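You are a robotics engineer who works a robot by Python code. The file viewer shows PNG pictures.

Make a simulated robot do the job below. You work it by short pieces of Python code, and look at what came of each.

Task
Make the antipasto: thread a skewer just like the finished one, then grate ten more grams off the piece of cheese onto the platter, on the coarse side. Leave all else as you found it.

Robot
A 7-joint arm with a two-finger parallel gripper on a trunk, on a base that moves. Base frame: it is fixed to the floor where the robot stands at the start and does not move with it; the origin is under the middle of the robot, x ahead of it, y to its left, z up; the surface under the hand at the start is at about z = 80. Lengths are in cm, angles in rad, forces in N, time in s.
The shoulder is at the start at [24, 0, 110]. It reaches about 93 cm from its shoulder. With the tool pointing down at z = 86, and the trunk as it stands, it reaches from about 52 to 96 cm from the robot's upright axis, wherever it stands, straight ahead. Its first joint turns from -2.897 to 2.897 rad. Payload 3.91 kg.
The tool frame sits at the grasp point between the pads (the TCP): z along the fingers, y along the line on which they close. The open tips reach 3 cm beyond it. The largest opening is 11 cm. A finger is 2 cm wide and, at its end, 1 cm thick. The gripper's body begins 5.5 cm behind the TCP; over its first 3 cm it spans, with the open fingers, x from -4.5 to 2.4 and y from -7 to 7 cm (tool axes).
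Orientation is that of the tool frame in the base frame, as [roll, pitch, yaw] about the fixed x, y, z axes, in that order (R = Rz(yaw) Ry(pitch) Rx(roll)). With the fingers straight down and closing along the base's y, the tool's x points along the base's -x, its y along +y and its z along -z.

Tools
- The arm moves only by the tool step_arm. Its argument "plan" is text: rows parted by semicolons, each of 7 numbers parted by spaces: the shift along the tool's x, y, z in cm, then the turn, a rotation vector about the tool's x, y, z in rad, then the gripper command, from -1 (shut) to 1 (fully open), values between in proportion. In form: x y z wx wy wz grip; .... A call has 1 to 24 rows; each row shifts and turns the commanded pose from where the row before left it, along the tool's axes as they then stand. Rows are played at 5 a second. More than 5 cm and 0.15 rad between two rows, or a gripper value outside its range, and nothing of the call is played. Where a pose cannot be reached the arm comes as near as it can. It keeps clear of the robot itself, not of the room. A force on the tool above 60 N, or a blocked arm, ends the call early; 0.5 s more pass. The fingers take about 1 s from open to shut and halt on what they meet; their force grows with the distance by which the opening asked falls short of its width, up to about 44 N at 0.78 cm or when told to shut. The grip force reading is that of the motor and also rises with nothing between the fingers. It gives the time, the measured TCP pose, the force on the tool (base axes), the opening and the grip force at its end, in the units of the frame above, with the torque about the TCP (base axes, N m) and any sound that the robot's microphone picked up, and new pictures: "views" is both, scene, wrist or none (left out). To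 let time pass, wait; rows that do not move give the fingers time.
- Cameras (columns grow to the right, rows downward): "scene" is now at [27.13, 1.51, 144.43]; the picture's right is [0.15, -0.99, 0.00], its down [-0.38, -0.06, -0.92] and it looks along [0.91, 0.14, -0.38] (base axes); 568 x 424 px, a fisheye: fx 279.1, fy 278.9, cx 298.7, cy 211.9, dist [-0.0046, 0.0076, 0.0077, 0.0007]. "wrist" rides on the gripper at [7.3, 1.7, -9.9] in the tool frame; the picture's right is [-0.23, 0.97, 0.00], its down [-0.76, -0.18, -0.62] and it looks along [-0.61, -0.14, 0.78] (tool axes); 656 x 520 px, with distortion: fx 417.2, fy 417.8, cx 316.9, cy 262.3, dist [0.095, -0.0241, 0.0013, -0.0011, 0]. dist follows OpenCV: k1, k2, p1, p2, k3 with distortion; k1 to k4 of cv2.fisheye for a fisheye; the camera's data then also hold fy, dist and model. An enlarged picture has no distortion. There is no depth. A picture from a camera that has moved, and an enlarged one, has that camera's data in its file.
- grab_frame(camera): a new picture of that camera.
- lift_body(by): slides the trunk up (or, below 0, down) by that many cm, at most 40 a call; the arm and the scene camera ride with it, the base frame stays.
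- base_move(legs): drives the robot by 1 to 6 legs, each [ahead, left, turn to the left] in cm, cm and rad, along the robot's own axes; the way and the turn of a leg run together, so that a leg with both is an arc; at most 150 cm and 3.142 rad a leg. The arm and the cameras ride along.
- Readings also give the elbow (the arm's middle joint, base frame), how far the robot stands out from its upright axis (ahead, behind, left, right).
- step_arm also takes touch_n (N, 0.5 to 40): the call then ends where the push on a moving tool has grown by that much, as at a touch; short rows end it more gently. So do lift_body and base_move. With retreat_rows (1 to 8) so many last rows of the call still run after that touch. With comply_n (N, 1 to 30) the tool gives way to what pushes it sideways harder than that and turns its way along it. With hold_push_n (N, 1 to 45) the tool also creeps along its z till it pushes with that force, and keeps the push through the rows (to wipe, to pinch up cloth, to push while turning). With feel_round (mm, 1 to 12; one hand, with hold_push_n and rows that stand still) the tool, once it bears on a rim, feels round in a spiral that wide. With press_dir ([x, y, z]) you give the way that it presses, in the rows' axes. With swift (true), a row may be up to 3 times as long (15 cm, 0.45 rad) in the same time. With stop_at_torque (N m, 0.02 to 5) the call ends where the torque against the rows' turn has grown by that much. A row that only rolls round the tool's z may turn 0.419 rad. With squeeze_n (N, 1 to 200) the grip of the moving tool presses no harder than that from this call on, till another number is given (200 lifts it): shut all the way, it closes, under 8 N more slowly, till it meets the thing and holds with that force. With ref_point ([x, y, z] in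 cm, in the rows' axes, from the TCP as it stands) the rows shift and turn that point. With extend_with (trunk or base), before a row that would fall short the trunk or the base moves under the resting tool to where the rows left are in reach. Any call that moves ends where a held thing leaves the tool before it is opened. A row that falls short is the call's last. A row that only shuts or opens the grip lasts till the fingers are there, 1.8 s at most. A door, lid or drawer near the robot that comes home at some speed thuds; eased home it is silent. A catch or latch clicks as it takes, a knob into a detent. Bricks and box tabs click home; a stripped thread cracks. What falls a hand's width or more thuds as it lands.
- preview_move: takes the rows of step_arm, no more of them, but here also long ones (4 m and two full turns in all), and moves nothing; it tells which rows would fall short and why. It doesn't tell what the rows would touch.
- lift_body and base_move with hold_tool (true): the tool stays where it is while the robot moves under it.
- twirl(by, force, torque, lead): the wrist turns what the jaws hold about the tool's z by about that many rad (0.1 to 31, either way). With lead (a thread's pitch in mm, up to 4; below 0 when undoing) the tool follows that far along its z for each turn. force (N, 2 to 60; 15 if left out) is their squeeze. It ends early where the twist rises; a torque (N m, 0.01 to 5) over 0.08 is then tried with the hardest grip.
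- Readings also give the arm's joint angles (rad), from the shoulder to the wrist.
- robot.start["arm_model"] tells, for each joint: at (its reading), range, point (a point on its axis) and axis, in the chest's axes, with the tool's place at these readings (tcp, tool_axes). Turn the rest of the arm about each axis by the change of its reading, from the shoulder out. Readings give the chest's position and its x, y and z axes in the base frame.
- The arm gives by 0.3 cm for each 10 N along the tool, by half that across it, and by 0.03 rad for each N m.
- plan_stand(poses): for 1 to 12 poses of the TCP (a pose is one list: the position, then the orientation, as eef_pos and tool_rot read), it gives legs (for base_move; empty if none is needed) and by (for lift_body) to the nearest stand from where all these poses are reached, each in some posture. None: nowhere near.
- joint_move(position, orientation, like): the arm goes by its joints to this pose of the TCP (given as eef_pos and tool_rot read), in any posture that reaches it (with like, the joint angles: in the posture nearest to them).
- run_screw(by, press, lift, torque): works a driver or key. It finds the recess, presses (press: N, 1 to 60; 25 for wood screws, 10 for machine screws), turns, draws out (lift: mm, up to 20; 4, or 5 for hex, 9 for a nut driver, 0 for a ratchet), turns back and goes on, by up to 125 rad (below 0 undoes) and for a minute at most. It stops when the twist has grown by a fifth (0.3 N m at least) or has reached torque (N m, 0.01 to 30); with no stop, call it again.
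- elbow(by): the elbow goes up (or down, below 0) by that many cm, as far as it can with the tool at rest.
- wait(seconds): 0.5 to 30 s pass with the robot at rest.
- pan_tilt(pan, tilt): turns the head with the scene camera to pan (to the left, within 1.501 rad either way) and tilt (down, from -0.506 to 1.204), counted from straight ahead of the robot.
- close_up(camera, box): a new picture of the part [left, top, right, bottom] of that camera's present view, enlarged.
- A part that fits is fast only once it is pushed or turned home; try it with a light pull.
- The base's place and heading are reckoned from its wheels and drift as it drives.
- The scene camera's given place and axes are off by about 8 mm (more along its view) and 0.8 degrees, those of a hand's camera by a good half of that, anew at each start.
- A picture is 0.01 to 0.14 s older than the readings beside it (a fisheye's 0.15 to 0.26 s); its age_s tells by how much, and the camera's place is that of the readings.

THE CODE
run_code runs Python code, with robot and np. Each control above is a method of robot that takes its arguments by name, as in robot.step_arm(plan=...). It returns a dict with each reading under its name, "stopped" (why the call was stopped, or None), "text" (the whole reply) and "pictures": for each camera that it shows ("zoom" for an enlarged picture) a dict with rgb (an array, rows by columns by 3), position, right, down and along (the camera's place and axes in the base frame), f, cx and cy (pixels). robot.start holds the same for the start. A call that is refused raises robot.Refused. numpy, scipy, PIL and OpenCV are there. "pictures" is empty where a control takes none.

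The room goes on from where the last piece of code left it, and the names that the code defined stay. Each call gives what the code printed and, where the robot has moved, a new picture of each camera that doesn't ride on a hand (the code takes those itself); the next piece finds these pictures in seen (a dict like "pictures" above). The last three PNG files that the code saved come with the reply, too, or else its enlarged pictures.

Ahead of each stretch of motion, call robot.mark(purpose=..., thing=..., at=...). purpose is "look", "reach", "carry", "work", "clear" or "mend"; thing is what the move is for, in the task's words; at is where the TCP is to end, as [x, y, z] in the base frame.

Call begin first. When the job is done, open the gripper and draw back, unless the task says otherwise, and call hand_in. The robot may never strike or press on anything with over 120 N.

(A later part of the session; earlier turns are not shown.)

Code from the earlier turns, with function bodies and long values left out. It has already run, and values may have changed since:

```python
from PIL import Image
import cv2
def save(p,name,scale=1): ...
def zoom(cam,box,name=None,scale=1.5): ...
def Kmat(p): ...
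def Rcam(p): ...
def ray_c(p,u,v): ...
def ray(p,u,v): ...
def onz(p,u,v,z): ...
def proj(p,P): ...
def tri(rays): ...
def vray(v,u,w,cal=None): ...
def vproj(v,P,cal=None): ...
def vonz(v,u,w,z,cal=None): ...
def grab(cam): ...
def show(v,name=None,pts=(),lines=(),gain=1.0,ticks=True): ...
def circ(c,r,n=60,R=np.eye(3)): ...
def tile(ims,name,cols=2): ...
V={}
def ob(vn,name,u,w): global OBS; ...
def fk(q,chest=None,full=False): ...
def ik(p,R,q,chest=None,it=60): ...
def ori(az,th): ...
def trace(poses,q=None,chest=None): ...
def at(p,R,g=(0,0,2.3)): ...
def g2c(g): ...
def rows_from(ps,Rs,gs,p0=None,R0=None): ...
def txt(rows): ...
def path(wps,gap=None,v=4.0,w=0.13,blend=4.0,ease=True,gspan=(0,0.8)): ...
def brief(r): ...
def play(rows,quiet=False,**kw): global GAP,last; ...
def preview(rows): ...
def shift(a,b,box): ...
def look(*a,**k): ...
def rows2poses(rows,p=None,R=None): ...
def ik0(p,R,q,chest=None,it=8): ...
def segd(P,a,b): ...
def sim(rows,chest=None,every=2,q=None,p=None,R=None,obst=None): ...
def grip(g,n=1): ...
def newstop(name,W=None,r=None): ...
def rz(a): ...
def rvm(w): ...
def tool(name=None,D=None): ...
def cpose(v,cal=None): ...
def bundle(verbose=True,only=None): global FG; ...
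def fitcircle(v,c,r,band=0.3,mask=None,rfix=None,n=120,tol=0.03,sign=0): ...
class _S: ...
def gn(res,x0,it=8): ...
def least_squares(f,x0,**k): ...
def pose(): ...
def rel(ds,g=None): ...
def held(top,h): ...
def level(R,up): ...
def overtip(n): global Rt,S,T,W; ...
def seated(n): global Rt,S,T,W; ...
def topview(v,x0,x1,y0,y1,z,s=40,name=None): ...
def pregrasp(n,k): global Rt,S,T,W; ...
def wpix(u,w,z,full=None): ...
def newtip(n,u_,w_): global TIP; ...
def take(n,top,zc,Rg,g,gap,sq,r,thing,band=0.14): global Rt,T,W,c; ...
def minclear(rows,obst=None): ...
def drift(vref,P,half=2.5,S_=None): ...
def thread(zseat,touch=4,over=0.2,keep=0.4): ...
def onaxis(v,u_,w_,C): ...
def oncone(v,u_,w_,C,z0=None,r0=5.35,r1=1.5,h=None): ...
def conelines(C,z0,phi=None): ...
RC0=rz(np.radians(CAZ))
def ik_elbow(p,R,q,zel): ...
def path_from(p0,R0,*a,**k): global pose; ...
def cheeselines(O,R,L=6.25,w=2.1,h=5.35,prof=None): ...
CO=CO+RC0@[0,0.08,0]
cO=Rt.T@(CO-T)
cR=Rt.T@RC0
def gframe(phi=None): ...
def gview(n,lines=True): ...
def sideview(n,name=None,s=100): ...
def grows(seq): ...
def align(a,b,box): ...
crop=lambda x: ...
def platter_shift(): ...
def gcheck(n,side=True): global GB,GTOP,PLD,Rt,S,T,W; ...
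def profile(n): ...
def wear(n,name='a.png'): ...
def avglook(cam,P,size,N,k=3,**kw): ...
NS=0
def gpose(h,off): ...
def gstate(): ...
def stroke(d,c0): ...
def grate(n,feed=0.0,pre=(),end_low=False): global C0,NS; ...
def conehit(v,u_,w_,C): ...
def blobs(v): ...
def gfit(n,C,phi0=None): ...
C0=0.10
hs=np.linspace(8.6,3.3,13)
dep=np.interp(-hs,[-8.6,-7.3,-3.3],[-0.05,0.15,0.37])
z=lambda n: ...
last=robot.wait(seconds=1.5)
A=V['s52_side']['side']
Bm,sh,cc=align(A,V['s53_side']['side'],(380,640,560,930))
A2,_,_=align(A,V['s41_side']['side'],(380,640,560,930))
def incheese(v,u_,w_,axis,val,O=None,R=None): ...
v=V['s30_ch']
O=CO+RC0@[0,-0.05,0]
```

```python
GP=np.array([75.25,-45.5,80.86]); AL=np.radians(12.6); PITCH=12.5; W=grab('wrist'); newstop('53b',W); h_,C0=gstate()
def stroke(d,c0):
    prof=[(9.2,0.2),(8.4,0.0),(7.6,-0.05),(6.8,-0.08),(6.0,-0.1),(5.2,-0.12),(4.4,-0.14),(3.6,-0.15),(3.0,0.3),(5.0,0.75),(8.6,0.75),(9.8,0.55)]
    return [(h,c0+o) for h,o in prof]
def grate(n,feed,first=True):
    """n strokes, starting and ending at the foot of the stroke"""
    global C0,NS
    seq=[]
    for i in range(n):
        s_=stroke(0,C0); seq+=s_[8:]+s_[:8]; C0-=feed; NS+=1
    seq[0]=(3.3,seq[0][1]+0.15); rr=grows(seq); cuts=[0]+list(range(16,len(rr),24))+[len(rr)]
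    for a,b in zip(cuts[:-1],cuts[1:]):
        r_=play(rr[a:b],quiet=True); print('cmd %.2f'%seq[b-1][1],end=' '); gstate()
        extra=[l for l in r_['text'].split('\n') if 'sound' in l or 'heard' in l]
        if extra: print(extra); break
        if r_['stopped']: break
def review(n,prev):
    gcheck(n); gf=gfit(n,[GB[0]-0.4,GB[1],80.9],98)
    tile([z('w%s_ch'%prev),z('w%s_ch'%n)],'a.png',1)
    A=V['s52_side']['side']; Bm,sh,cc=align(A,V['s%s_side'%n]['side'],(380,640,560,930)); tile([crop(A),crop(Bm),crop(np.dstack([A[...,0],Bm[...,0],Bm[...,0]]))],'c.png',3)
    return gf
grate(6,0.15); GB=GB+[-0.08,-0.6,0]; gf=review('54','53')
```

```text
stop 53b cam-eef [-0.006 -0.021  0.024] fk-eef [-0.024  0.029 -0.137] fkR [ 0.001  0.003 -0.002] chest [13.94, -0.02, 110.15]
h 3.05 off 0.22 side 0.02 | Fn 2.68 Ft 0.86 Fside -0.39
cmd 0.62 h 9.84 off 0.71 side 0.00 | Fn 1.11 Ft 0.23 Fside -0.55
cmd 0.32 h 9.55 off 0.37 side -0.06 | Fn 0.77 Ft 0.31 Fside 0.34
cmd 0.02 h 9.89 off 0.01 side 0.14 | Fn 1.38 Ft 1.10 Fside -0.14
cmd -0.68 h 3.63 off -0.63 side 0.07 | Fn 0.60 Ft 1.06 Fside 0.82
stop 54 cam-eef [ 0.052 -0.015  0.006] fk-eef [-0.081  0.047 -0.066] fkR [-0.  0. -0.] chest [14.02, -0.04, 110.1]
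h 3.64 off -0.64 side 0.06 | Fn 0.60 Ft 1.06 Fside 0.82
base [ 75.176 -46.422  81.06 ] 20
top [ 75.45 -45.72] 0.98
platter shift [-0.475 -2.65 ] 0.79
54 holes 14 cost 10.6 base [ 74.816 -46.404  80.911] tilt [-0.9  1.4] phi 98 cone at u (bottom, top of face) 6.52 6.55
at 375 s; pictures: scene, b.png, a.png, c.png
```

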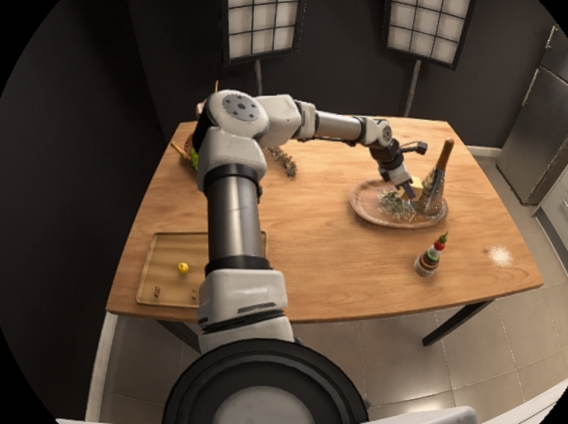

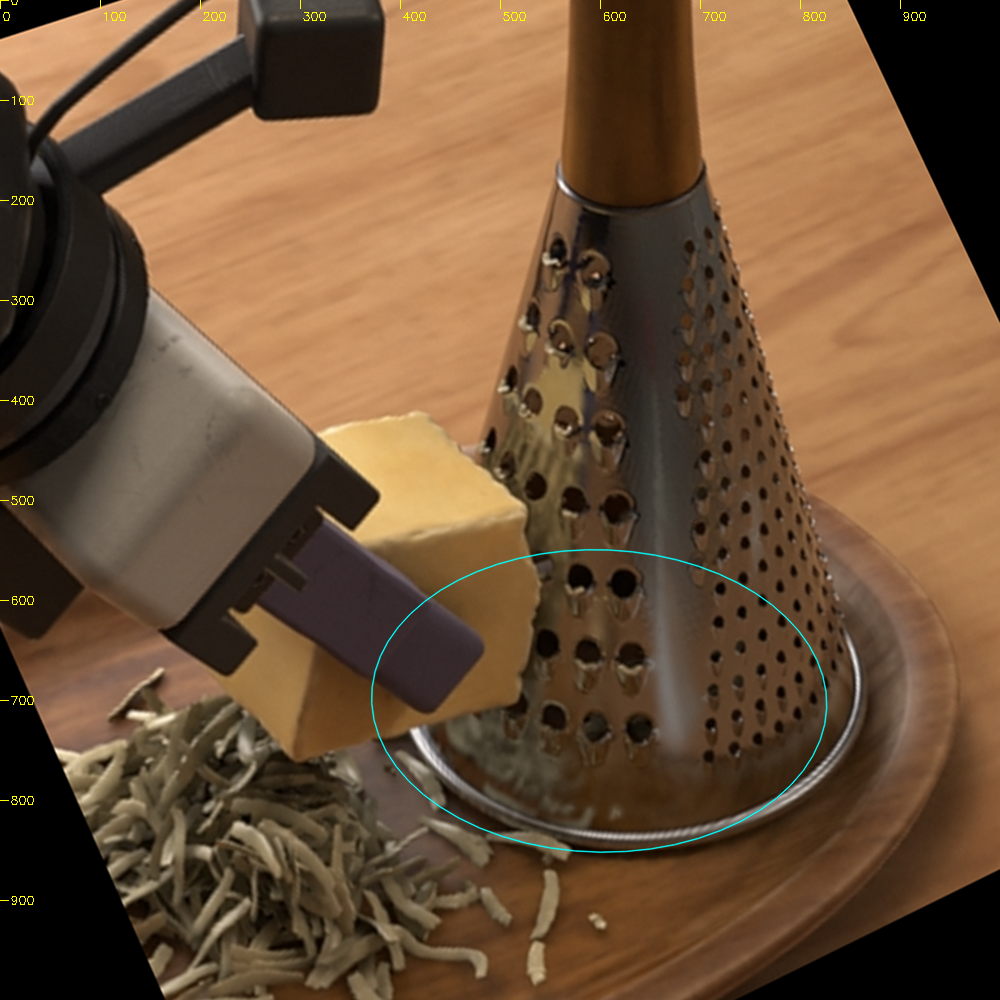

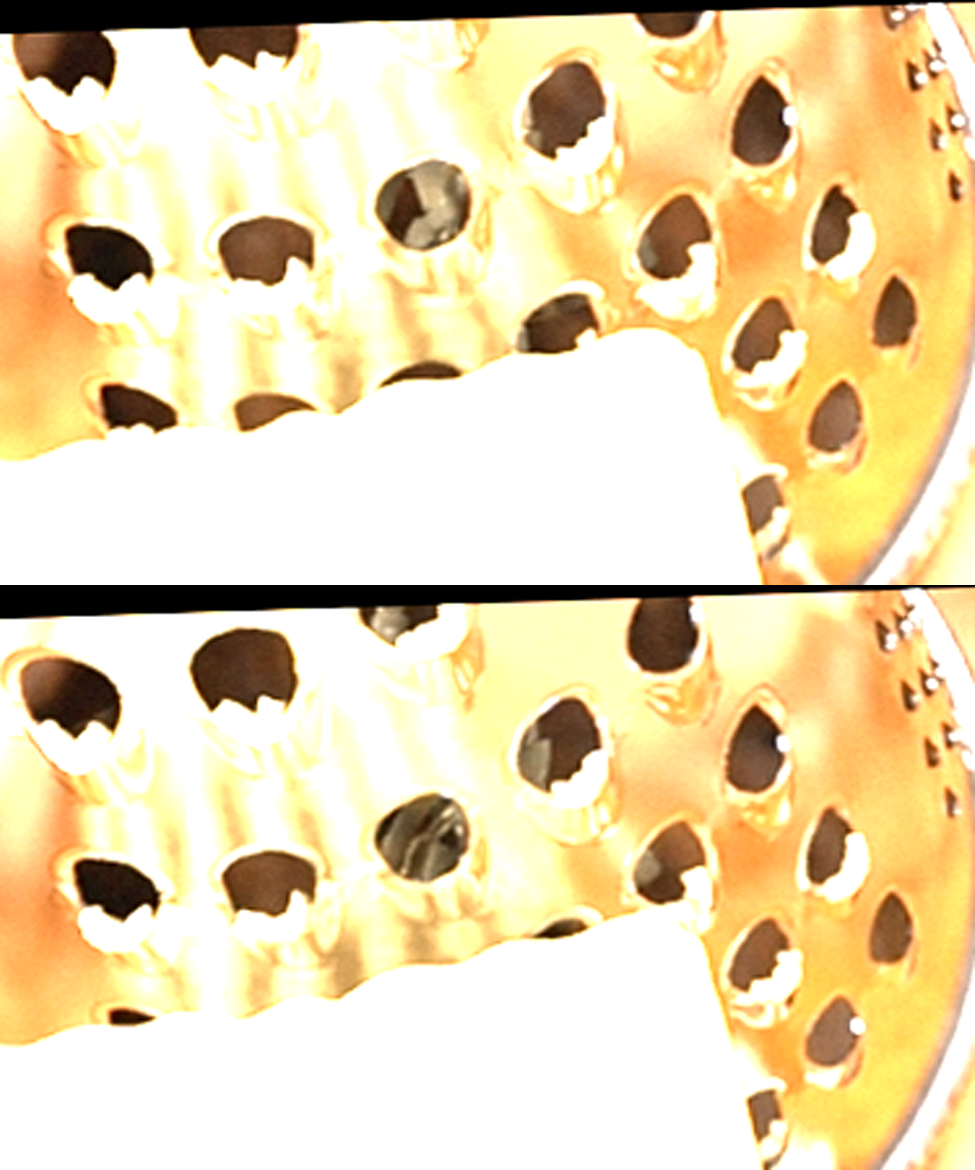

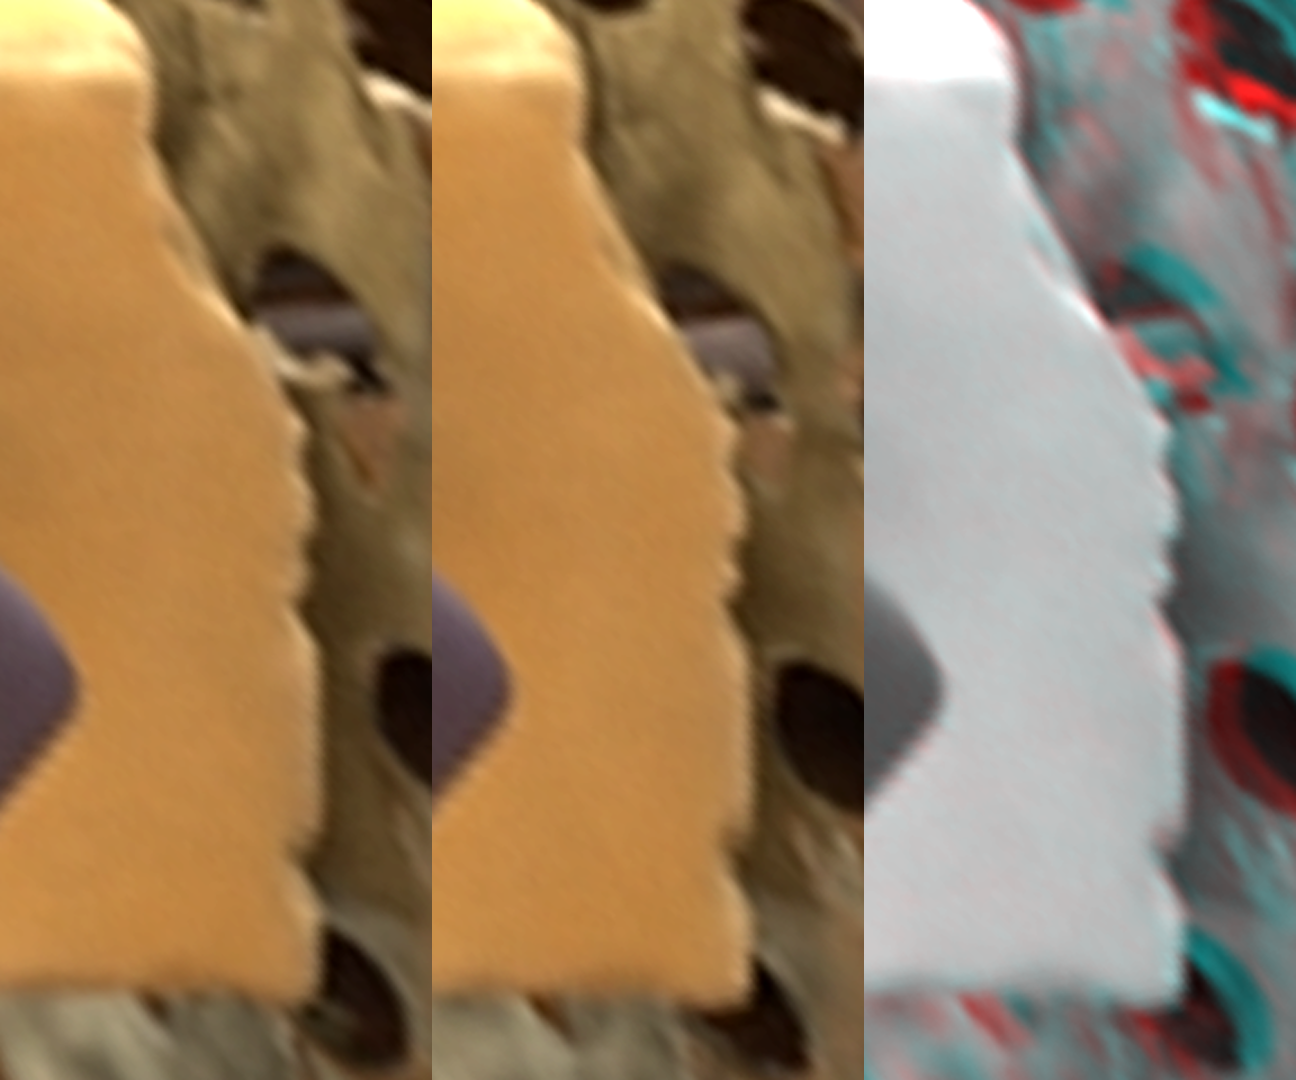

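```python
def stroke(d,c0):
    prof=[(9.9,-0.02),(9.0,-0.06),(8.1,-0.04),(7.1,-0.03),(6.1,-0.03),(5.1,-0.04),(4.1,-0.05),(3.15,-0.07),(2.9,0.35),(5.8,0.5),(9.5,0.5),(10.7,0.15)]
    return [(h,c0+o) for h,o in prof]
GP=np.array([75.1,-46.35,80.86]); h_,C0=gstate(); C0-=0.05
grate(10,0.07); GB=GB+[-0.08,-0.5,0]; gf=review('55','54')
```

```text
h 3.46 off 0.20 side -0.05 | Fn 0.60 Ft 1.06 Fside 0.82
cmd 0.23 h 10.61 off 0.06 side -0.05 | Fn 0.01 Ft -1.26 Fside 0.22
cmd 0.09 h 10.78 off -0.02 side -0.00 | Fn -0.43 Ft -0.24 Fside -0.72
cmd -0.05 h 10.83 off -0.27 side 0.01 | Fn 0.61 Ft -0.06 Fside -0.17
cmd -0.19 h 10.86 off -0.29 side -0.21 | Fn -0.34 Ft -0.57 Fside 0.09
cmd -0.33 h 10.84 off -0.14 side -0.02 | Fn 0.64 Ft 0.54 Fside -0.07
cmd -0.55 h 2.92 off -0.58 side -0.04 | Fn 2.15 Ft 0.82 Fside -0.40
stop 55 cam-eef [ 0.054 -0.027  0.173] fk-eef [ 0.043 -0.016  0.099] fkR [ 0.001  0.001 -0.001] chest [14.05, -0.07, 110.05]
h 2.97 off -0.57 side -0.06 | Fn 2.15 Ft 0.82 Fside -0.40
base [ 75.349 -47.136  81.06 ] 22
top [ 75.575 -46.42 ] 0.98
platter shift [-0.6  -3.35] 0.78
55 holes 14 cost 11.4 base [ 74.898 -47.18   80.85 ] tilt [-1.4  1.3] phi 98 cone at u (bottom, top of face) 6.49 6.49
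at 407 s; pictures: scene, b.png, a.png, c.png
```

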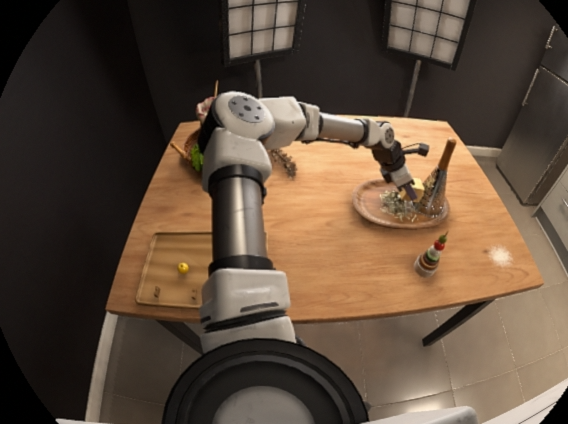

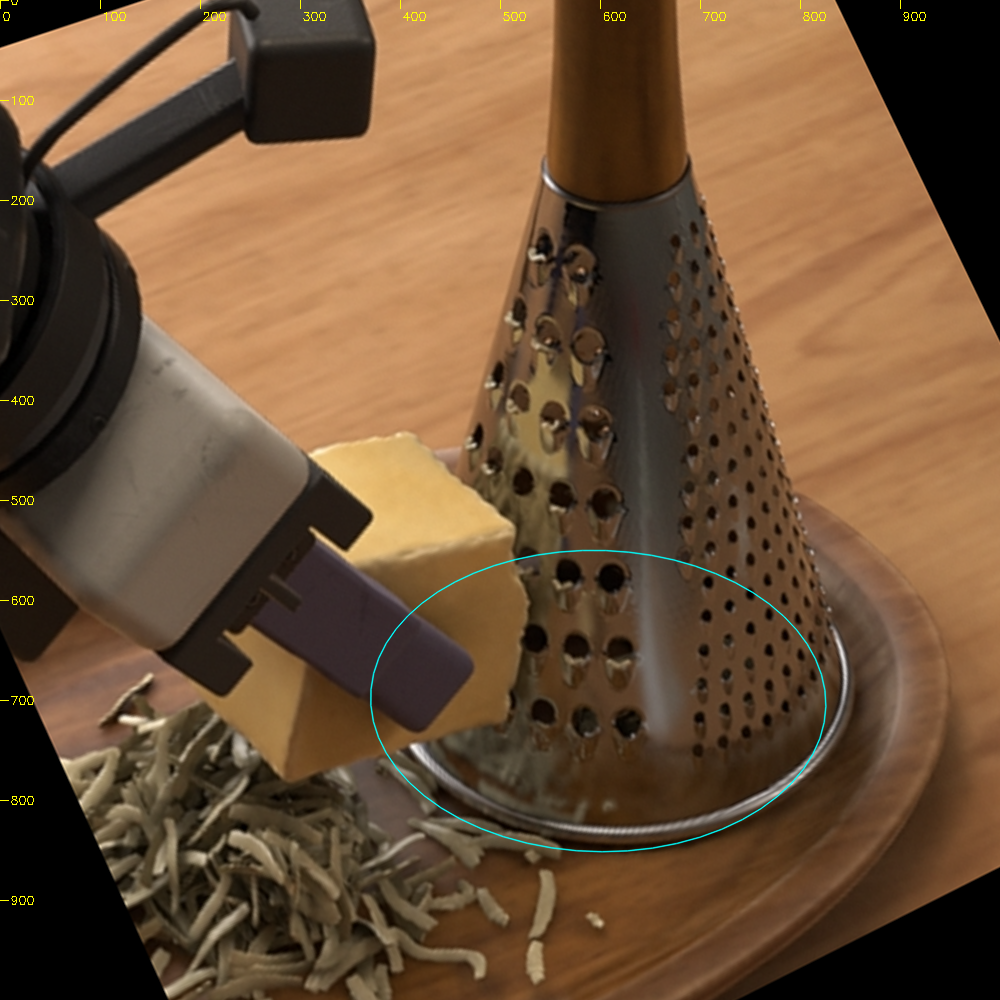

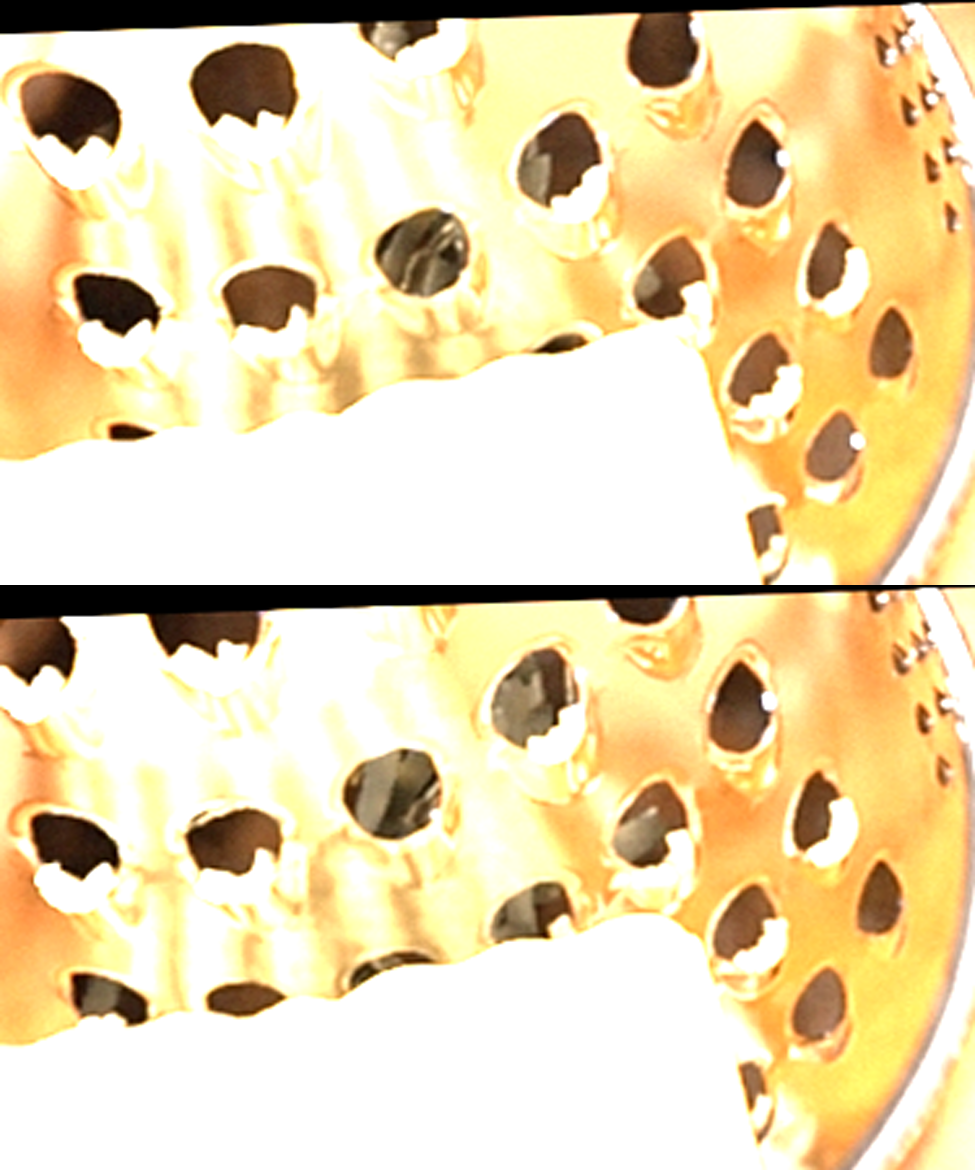

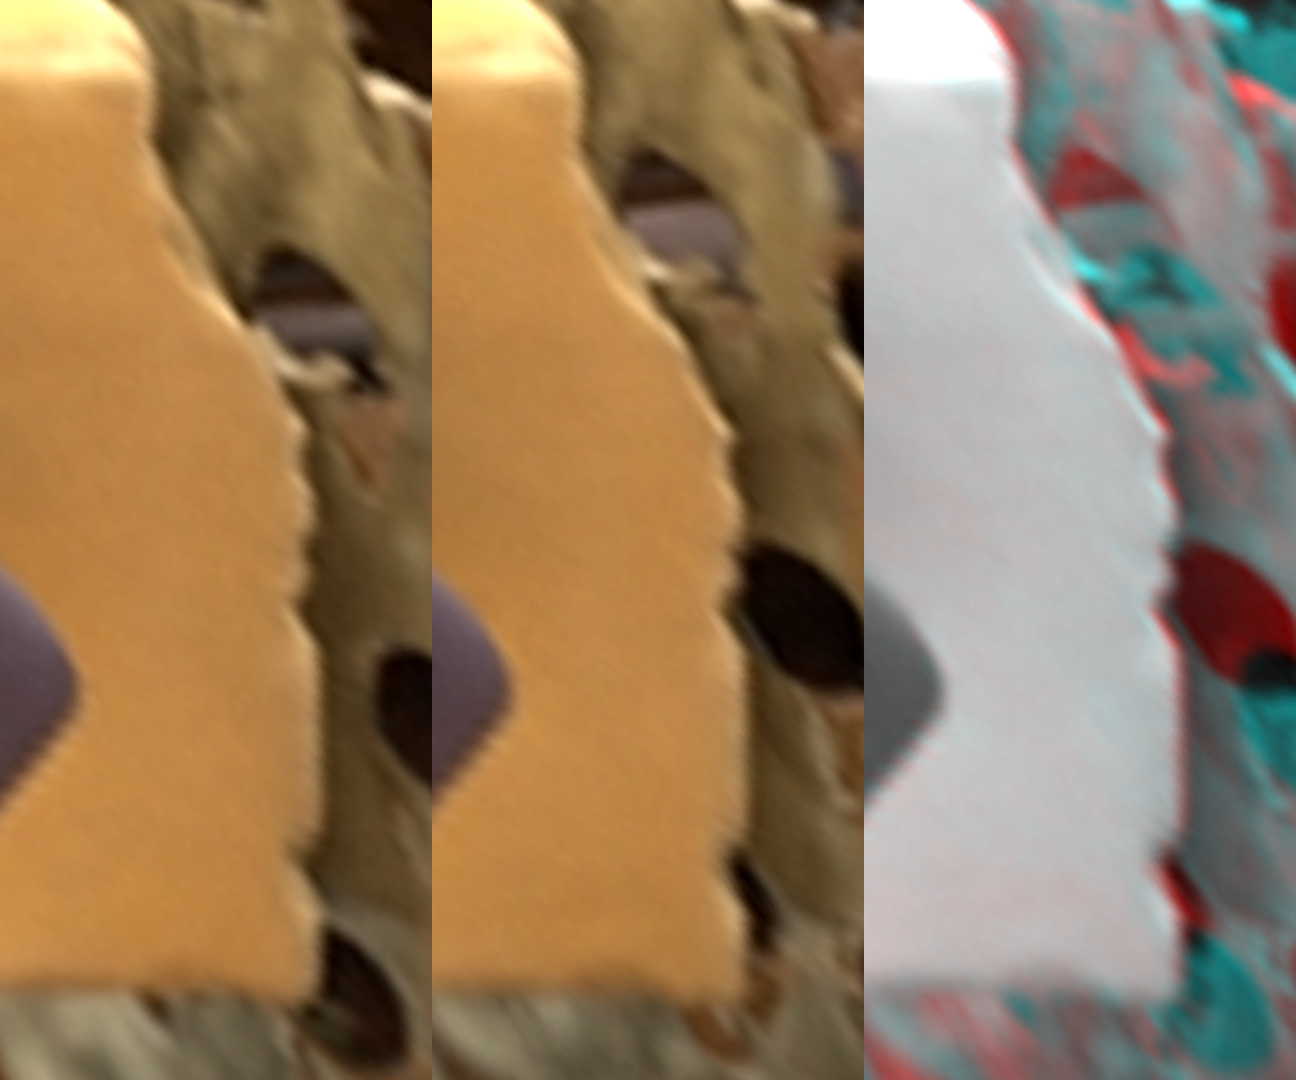

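```python
print(pose(), gstate(), C0, GB, GP, GTOP)
```

```text
h 2.97 off -0.57 side -0.06 | Fn 2.15 Ft 0.82 Fside -0.40
(array([ 75.588, -38.009,  88.648]), array([[-0.04 , -0.999, -0.03 ],
       [-0.792,  0.05 , -0.609],
       [ 0.61 , -0.001, -0.793]])) (np.float64(2.9719612139865177), np.float64(-0.5737091981031742)) -0.5504623174148121 [ 75.349 -47.136  81.06 ] [ 75.1  -46.35  80.86] [ 75.575 -46.42 ]
at 407 s; pictures: none, as the robot has not moved
```

```python
S=grab('scene'); W=grab('wrist')
Image.fromarray(S['rgb']).resize((1136,848),Image.LANCZOS).save('a.png')
v=look('scene',[76,-38,86],42,N=1000,full=S); Image.fromarray(v['rgb']).save('b.png')
Image.fromarray(W['rgb']).resize((984,780),Image.LANCZOS).save('c.png')
```

```text
at 410 s; pictures: a.png, b.png, c.png
```

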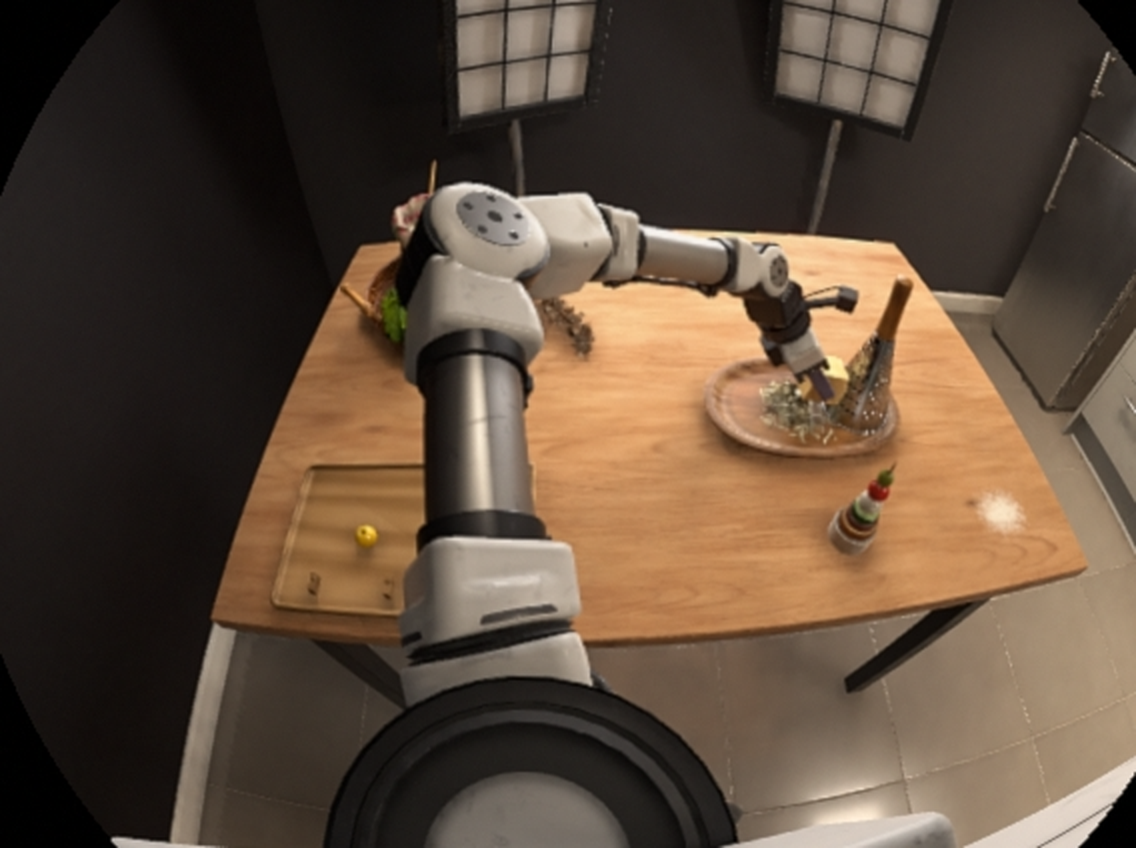

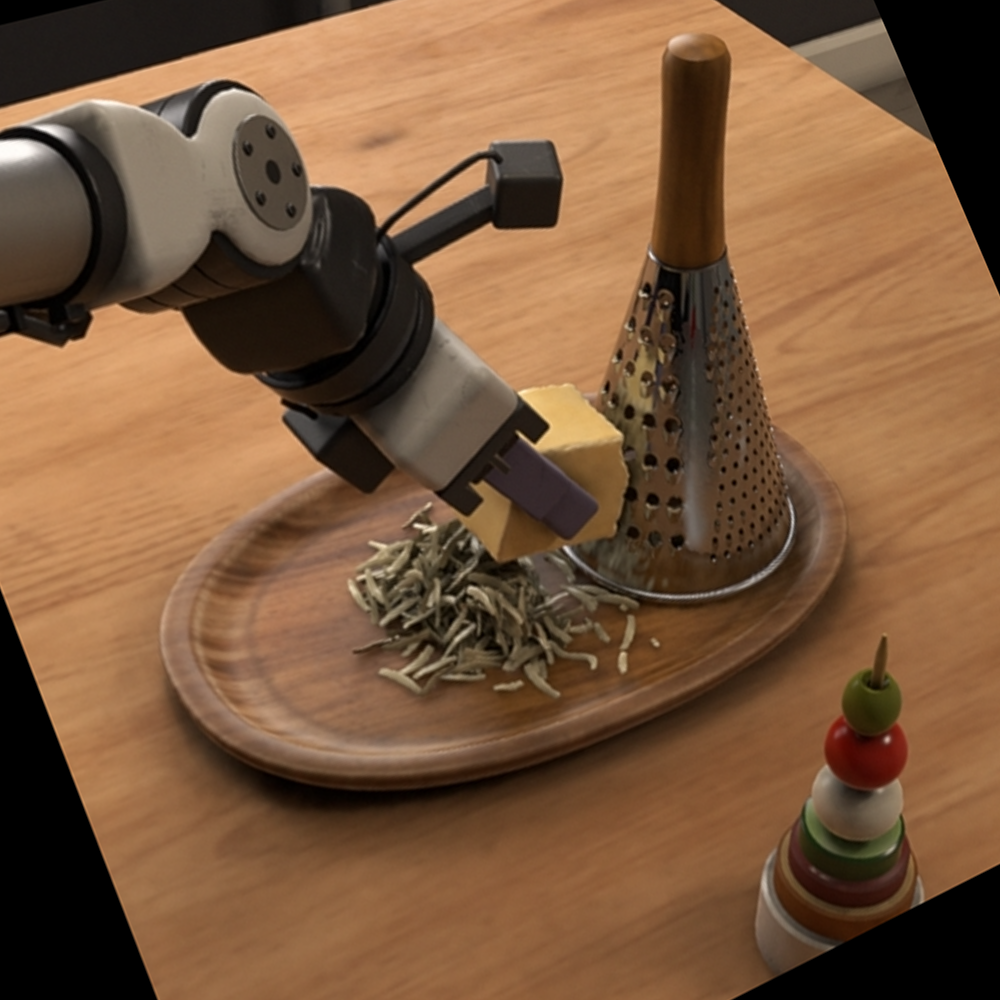

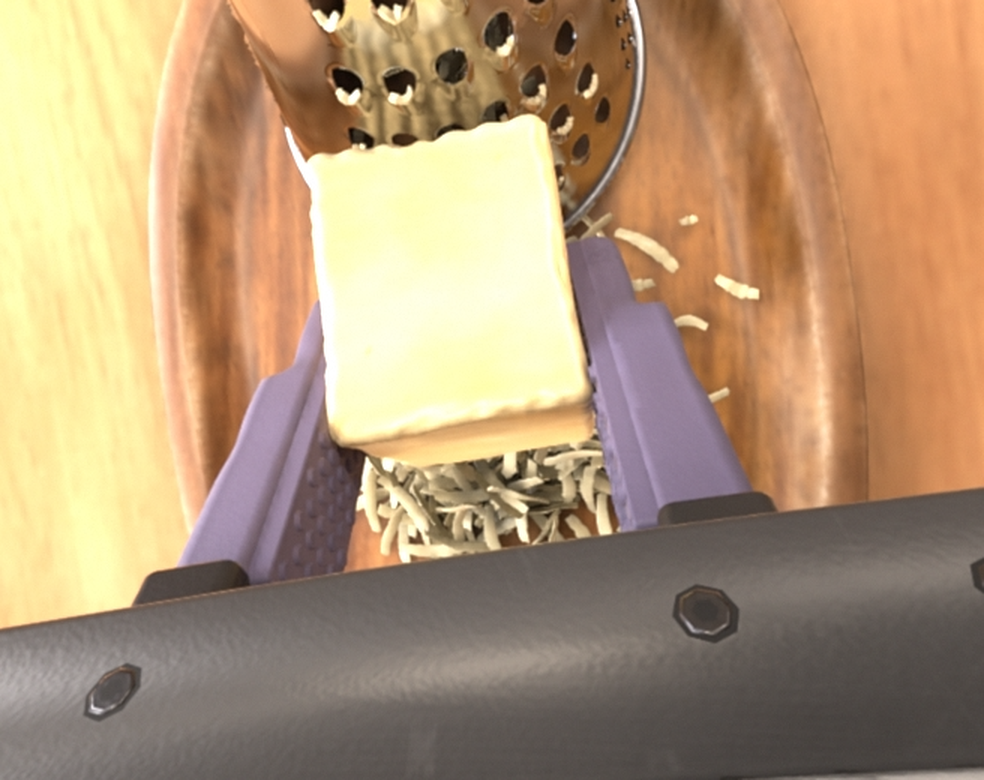

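```python
def stroke(d,c0):
    prof=[(9.9,-0.01),(9.0,-0.05),(8.1,-0.06),(7.1,-0.075),(6.1,-0.095),(5.1,-0.12),(4.1,-0.145),(3.15,-0.17),(2.9,0.35),(5.8,0.5),(9.5,0.5),(10.7,0.15)]
    return [(h,c0+o) for h,o in prof]
robot.mark(purpose='work',thing='piece of cheese on the coarse side of the grater',at=[float(x) for x in gpose(3.15,C0-1.7)[0]])
grate(10,0.17)
GB=GB+[-0.15,-1.55,0]; GTOP=GTOP+[-0.15,-1.55]
old=GP.copy(); GP=GP+[-0.1,-1.9,0]; C0=C0+(old-GP)@gframe()[1]; print(C0)
gf=review('56','55')
```

```text
cmd -0.57 h 10.81 off -0.62 side 0.03 | Fn 0.22 Ft 0.43 Fside -0.29
cmd -0.91 h 10.95 off -0.92 side -0.05 | Fn 0.28 Ft -0.61 Fside -0.08
cmd -1.25 h 11.02 off -1.14 side 0.00 | Fn -0.02 Ft -0.54 Fside 0.11
cmd -1.59 h 11.04 off -1.63 side -0.04 | Fn 0.69 Ft 0.33 Fside -0.07
cmd -1.93 h 11.07 off -1.90 side 0.01 | Fn 1.22 Ft 0.11 Fside 0.66
cmd -2.25 h 3.42 off -2.15 side -0.02 | Fn 1.59 Ft 1.05 Fside -0.43
-0.39365409004510066
stop 56 cam-eef [-0.086 -0.096 -0.007] fk-eef [-0.147 -0.118 -0.038] fkR [ 0.001  0.001 -0.002] chest [13.96, -0.04, 109.93]
h 3.02 off -0.32 side 0.01 | Fn 1.59 Ft 1.05 Fside -0.43
base [ 75.255 -48.839  81.06 ] 16
top [ 75.225 -47.795] 0.93
platter shift [-0.9   -4.925] 0.78
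56 holes 13 cost 6.0 base [ 74.843 -48.689  80.931] tilt [-1.3  0.8] phi 98 cone at u (bottom, top of face) 6.34 6.36
at 439 s; pictures: scene, b.png, a.png, c.png
```

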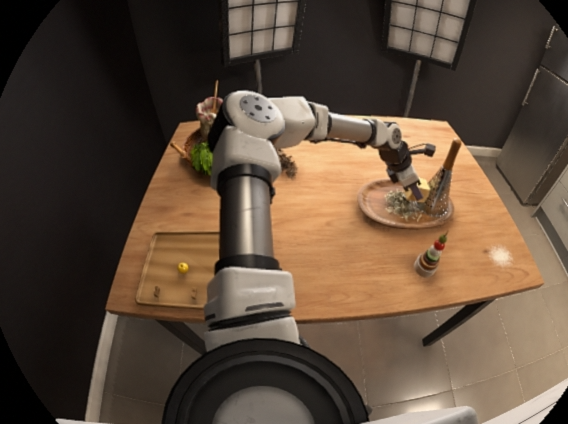

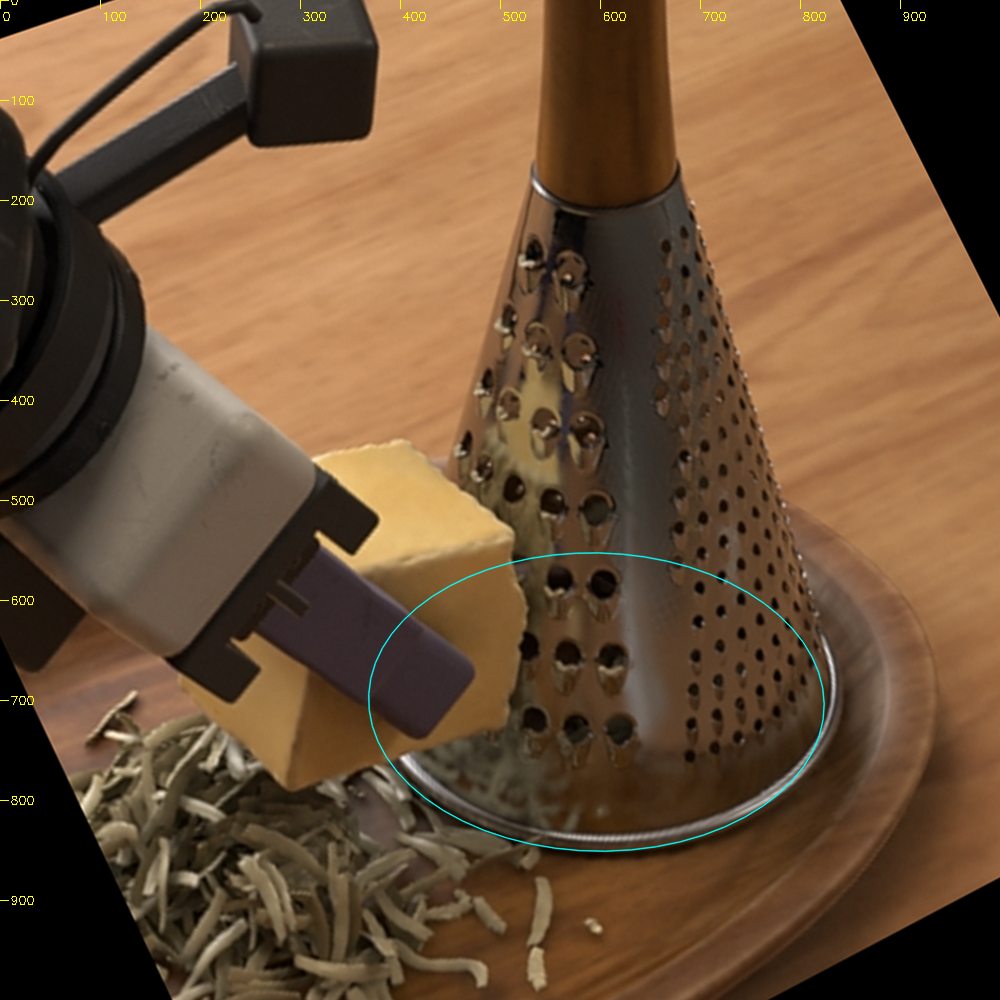

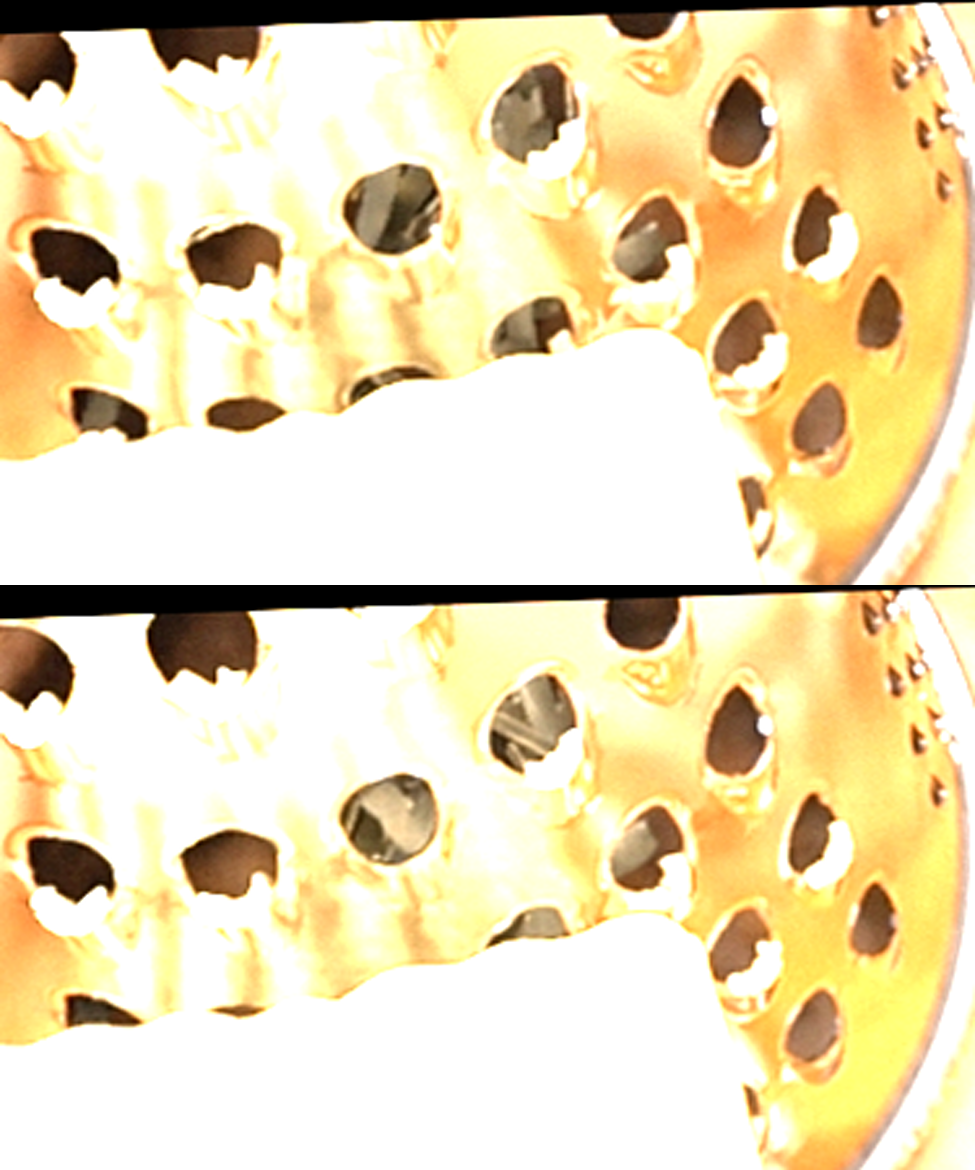

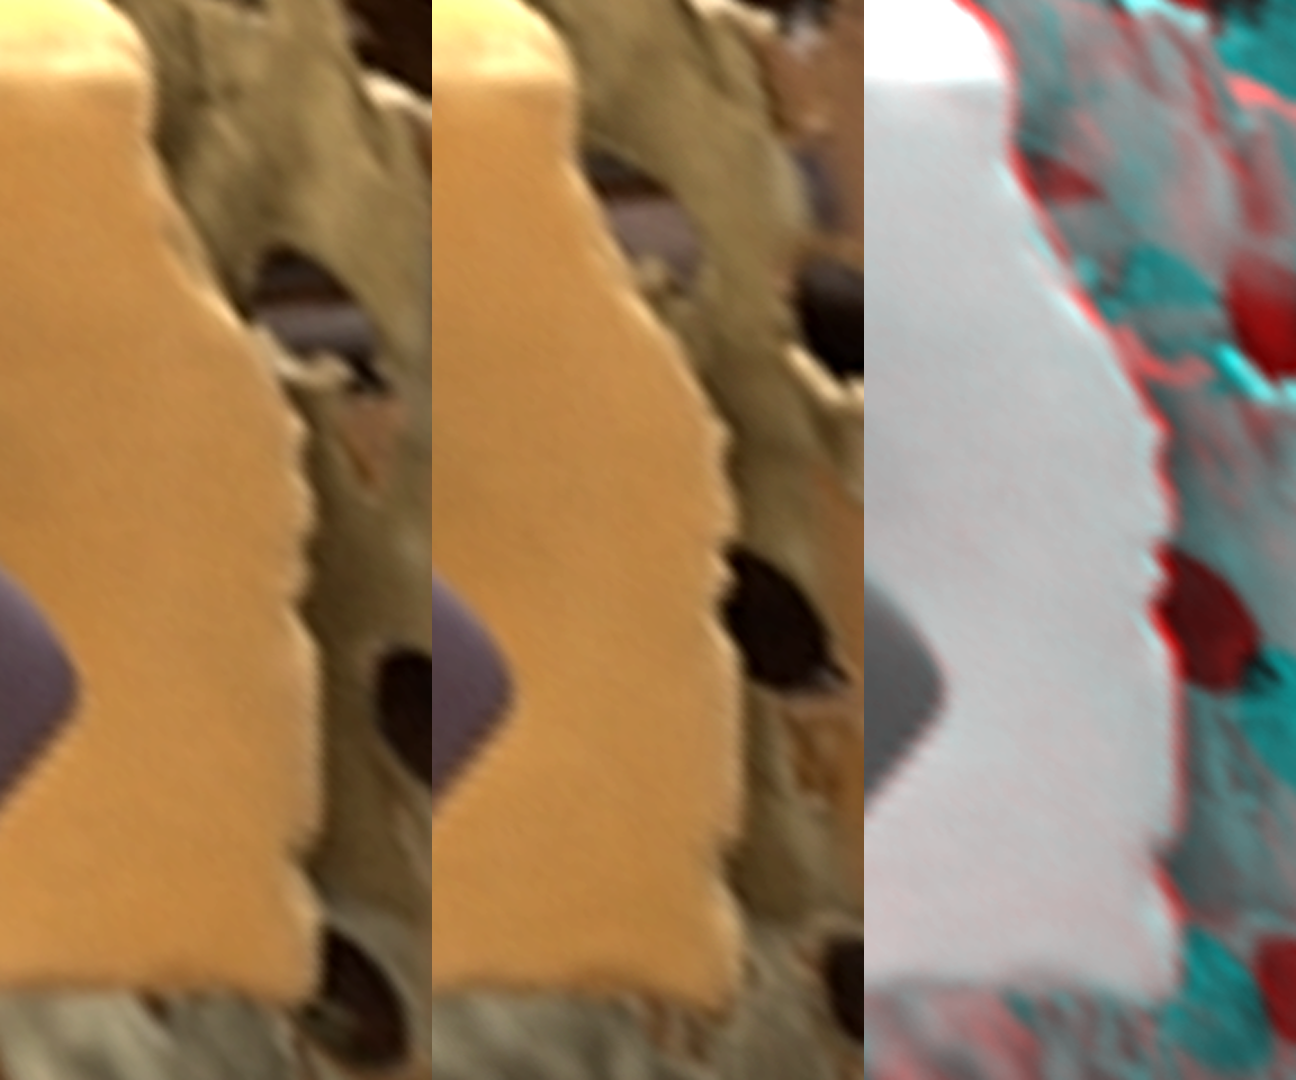

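```python
def platter_shift(guess=None):
    g_=np.array(PLD if guess is None else guess,float)
    v=look('scene',[76+g_[0],-24+g_[1],81],18,N=700,full=S)
    a=np.arange(-6,6,.025); X,Y=np.meshgrid(a,a)
    f=lambda v_,d: cv2.remap(v_['rgb'],*np.moveaxis(vproj(v_,np.dstack([X+74+d[0],Y-23+d[1],0*X+81.5])).astype(np.float32),2,0),cv2.INTER_LINEAR)
    hp=lambda x:(lambda g: cv2.GaussianBlur(g,(0,0),3)-cv2.GaussianBlur(g,(0,0),15))(np.log(5+cv2.cvtColor(x,cv2.COLOR_RGB2GRAY).astype(np.float32)))
    m=cv2.matchTemplate(hp(f(v,g_)),hp(f(V['s_platter'],[0,0]))[200:400,100:380],cv2.TM_CCOEFF_NORMED); _,mx,_,loc=cv2.minMaxLoc(m); d_=g_+(np.array(loc)-[100,200])*.025; print('platter shift',d_,'%.2f'%mx); return d_
def batch(k,feed,n,prev):
    global GB,GTOP,GP,C0,PLD
    robot.mark(purpose='work',thing='piece of cheese on the coarse side of the grater',at=[float(x) for x in gpose(3.15,C0-k*feed)[0]])
    c=C0; grate(k,feed); s=(c-C0)*0.92; d=np.array([-0.13*s,-s,0])
    GB=GB+d; GTOP=GTOP+d[:2]; PLD=PLD+d[:2]
    old=GP.copy(); GP=GP+d; C0=C0+(old-GP)@gframe()[1]; print('C0',C0,'GP',GP)
    return review(n,prev)
print(last['joint angles'],last['elbow'])
print(minclear(grows([(10.7,C0),(3,C0-1),(10.7,C0-2),(3,C0-3),(3,C0-5)])))
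gf=batch(12,0.17,'57','56')
print(last['joint angles'],last['elbow'])
```

```text
[-0.141, 1.848, 2.051, 1.433, 0.695, 0.62, 0.812] [59.36, 1.92, 118.62]
[21.934 21.138 36.704 47.54  -0.   ]
cmd -0.41 h 10.72 off -0.47 side 0.01 | Fn -0.14 Ft 0.20 Fside -0.41
cmd -0.75 h 10.66 off -0.91 side -0.03 | Fn -0.56 Ft 0.40 Fside -1.23
cmd -1.09 h 10.88 off -1.12 side -0.03 | Fn -0.43 Ft -0.34 Fside 0.88
cmd -1.43 h 11.05 off -1.50 side 0.09 | Fn -0.01 Ft 0.48 Fside 0.19
cmd -1.77 h 10.83 off -1.75 side 0.05 | Fn -0.17 Ft 0.01 Fside 1.29
cmd -2.11 h 10.98 off -2.21 side 0.13 | Fn -0.07 Ft 0.91 Fside -0.61
cmd -2.43 h 3.44 off -2.46 side 0.12 | Fn 0.81 Ft 0.09 Fside 0.54
C0 -0.5921020423681069 GP [ 74.756 -50.127  80.86 ]
stop 57 cam-eef [0.167 0.001 0.034] fk-eef [ 0.125  0.051 -0.126] fkR [0.001 0.001 0.   ] chest [13.94, 0.01, 110.01]
h 3.05 off -0.62 side -0.09 | Fn 0.81 Ft 0.09 Fside 0.54
base [ 75.074 -50.788  81.06 ] 19
top [ 74.631 -49.322] 0.72
platter shift [-1.169 -6.952] 0.75
57 holes 14 cost 14.4 base [ 74.608 -50.835  81.012] tilt [-1.6  1.2] phi 97 cone at u (bottom, top of face) 6.28 6.27
[-0.086, 1.841, 2.063, 1.386, 0.691, 0.621, 0.796] [59.42, 0.13, 117.98]
at 474 s; pictures: scene, b.png, a.png, c.png
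```

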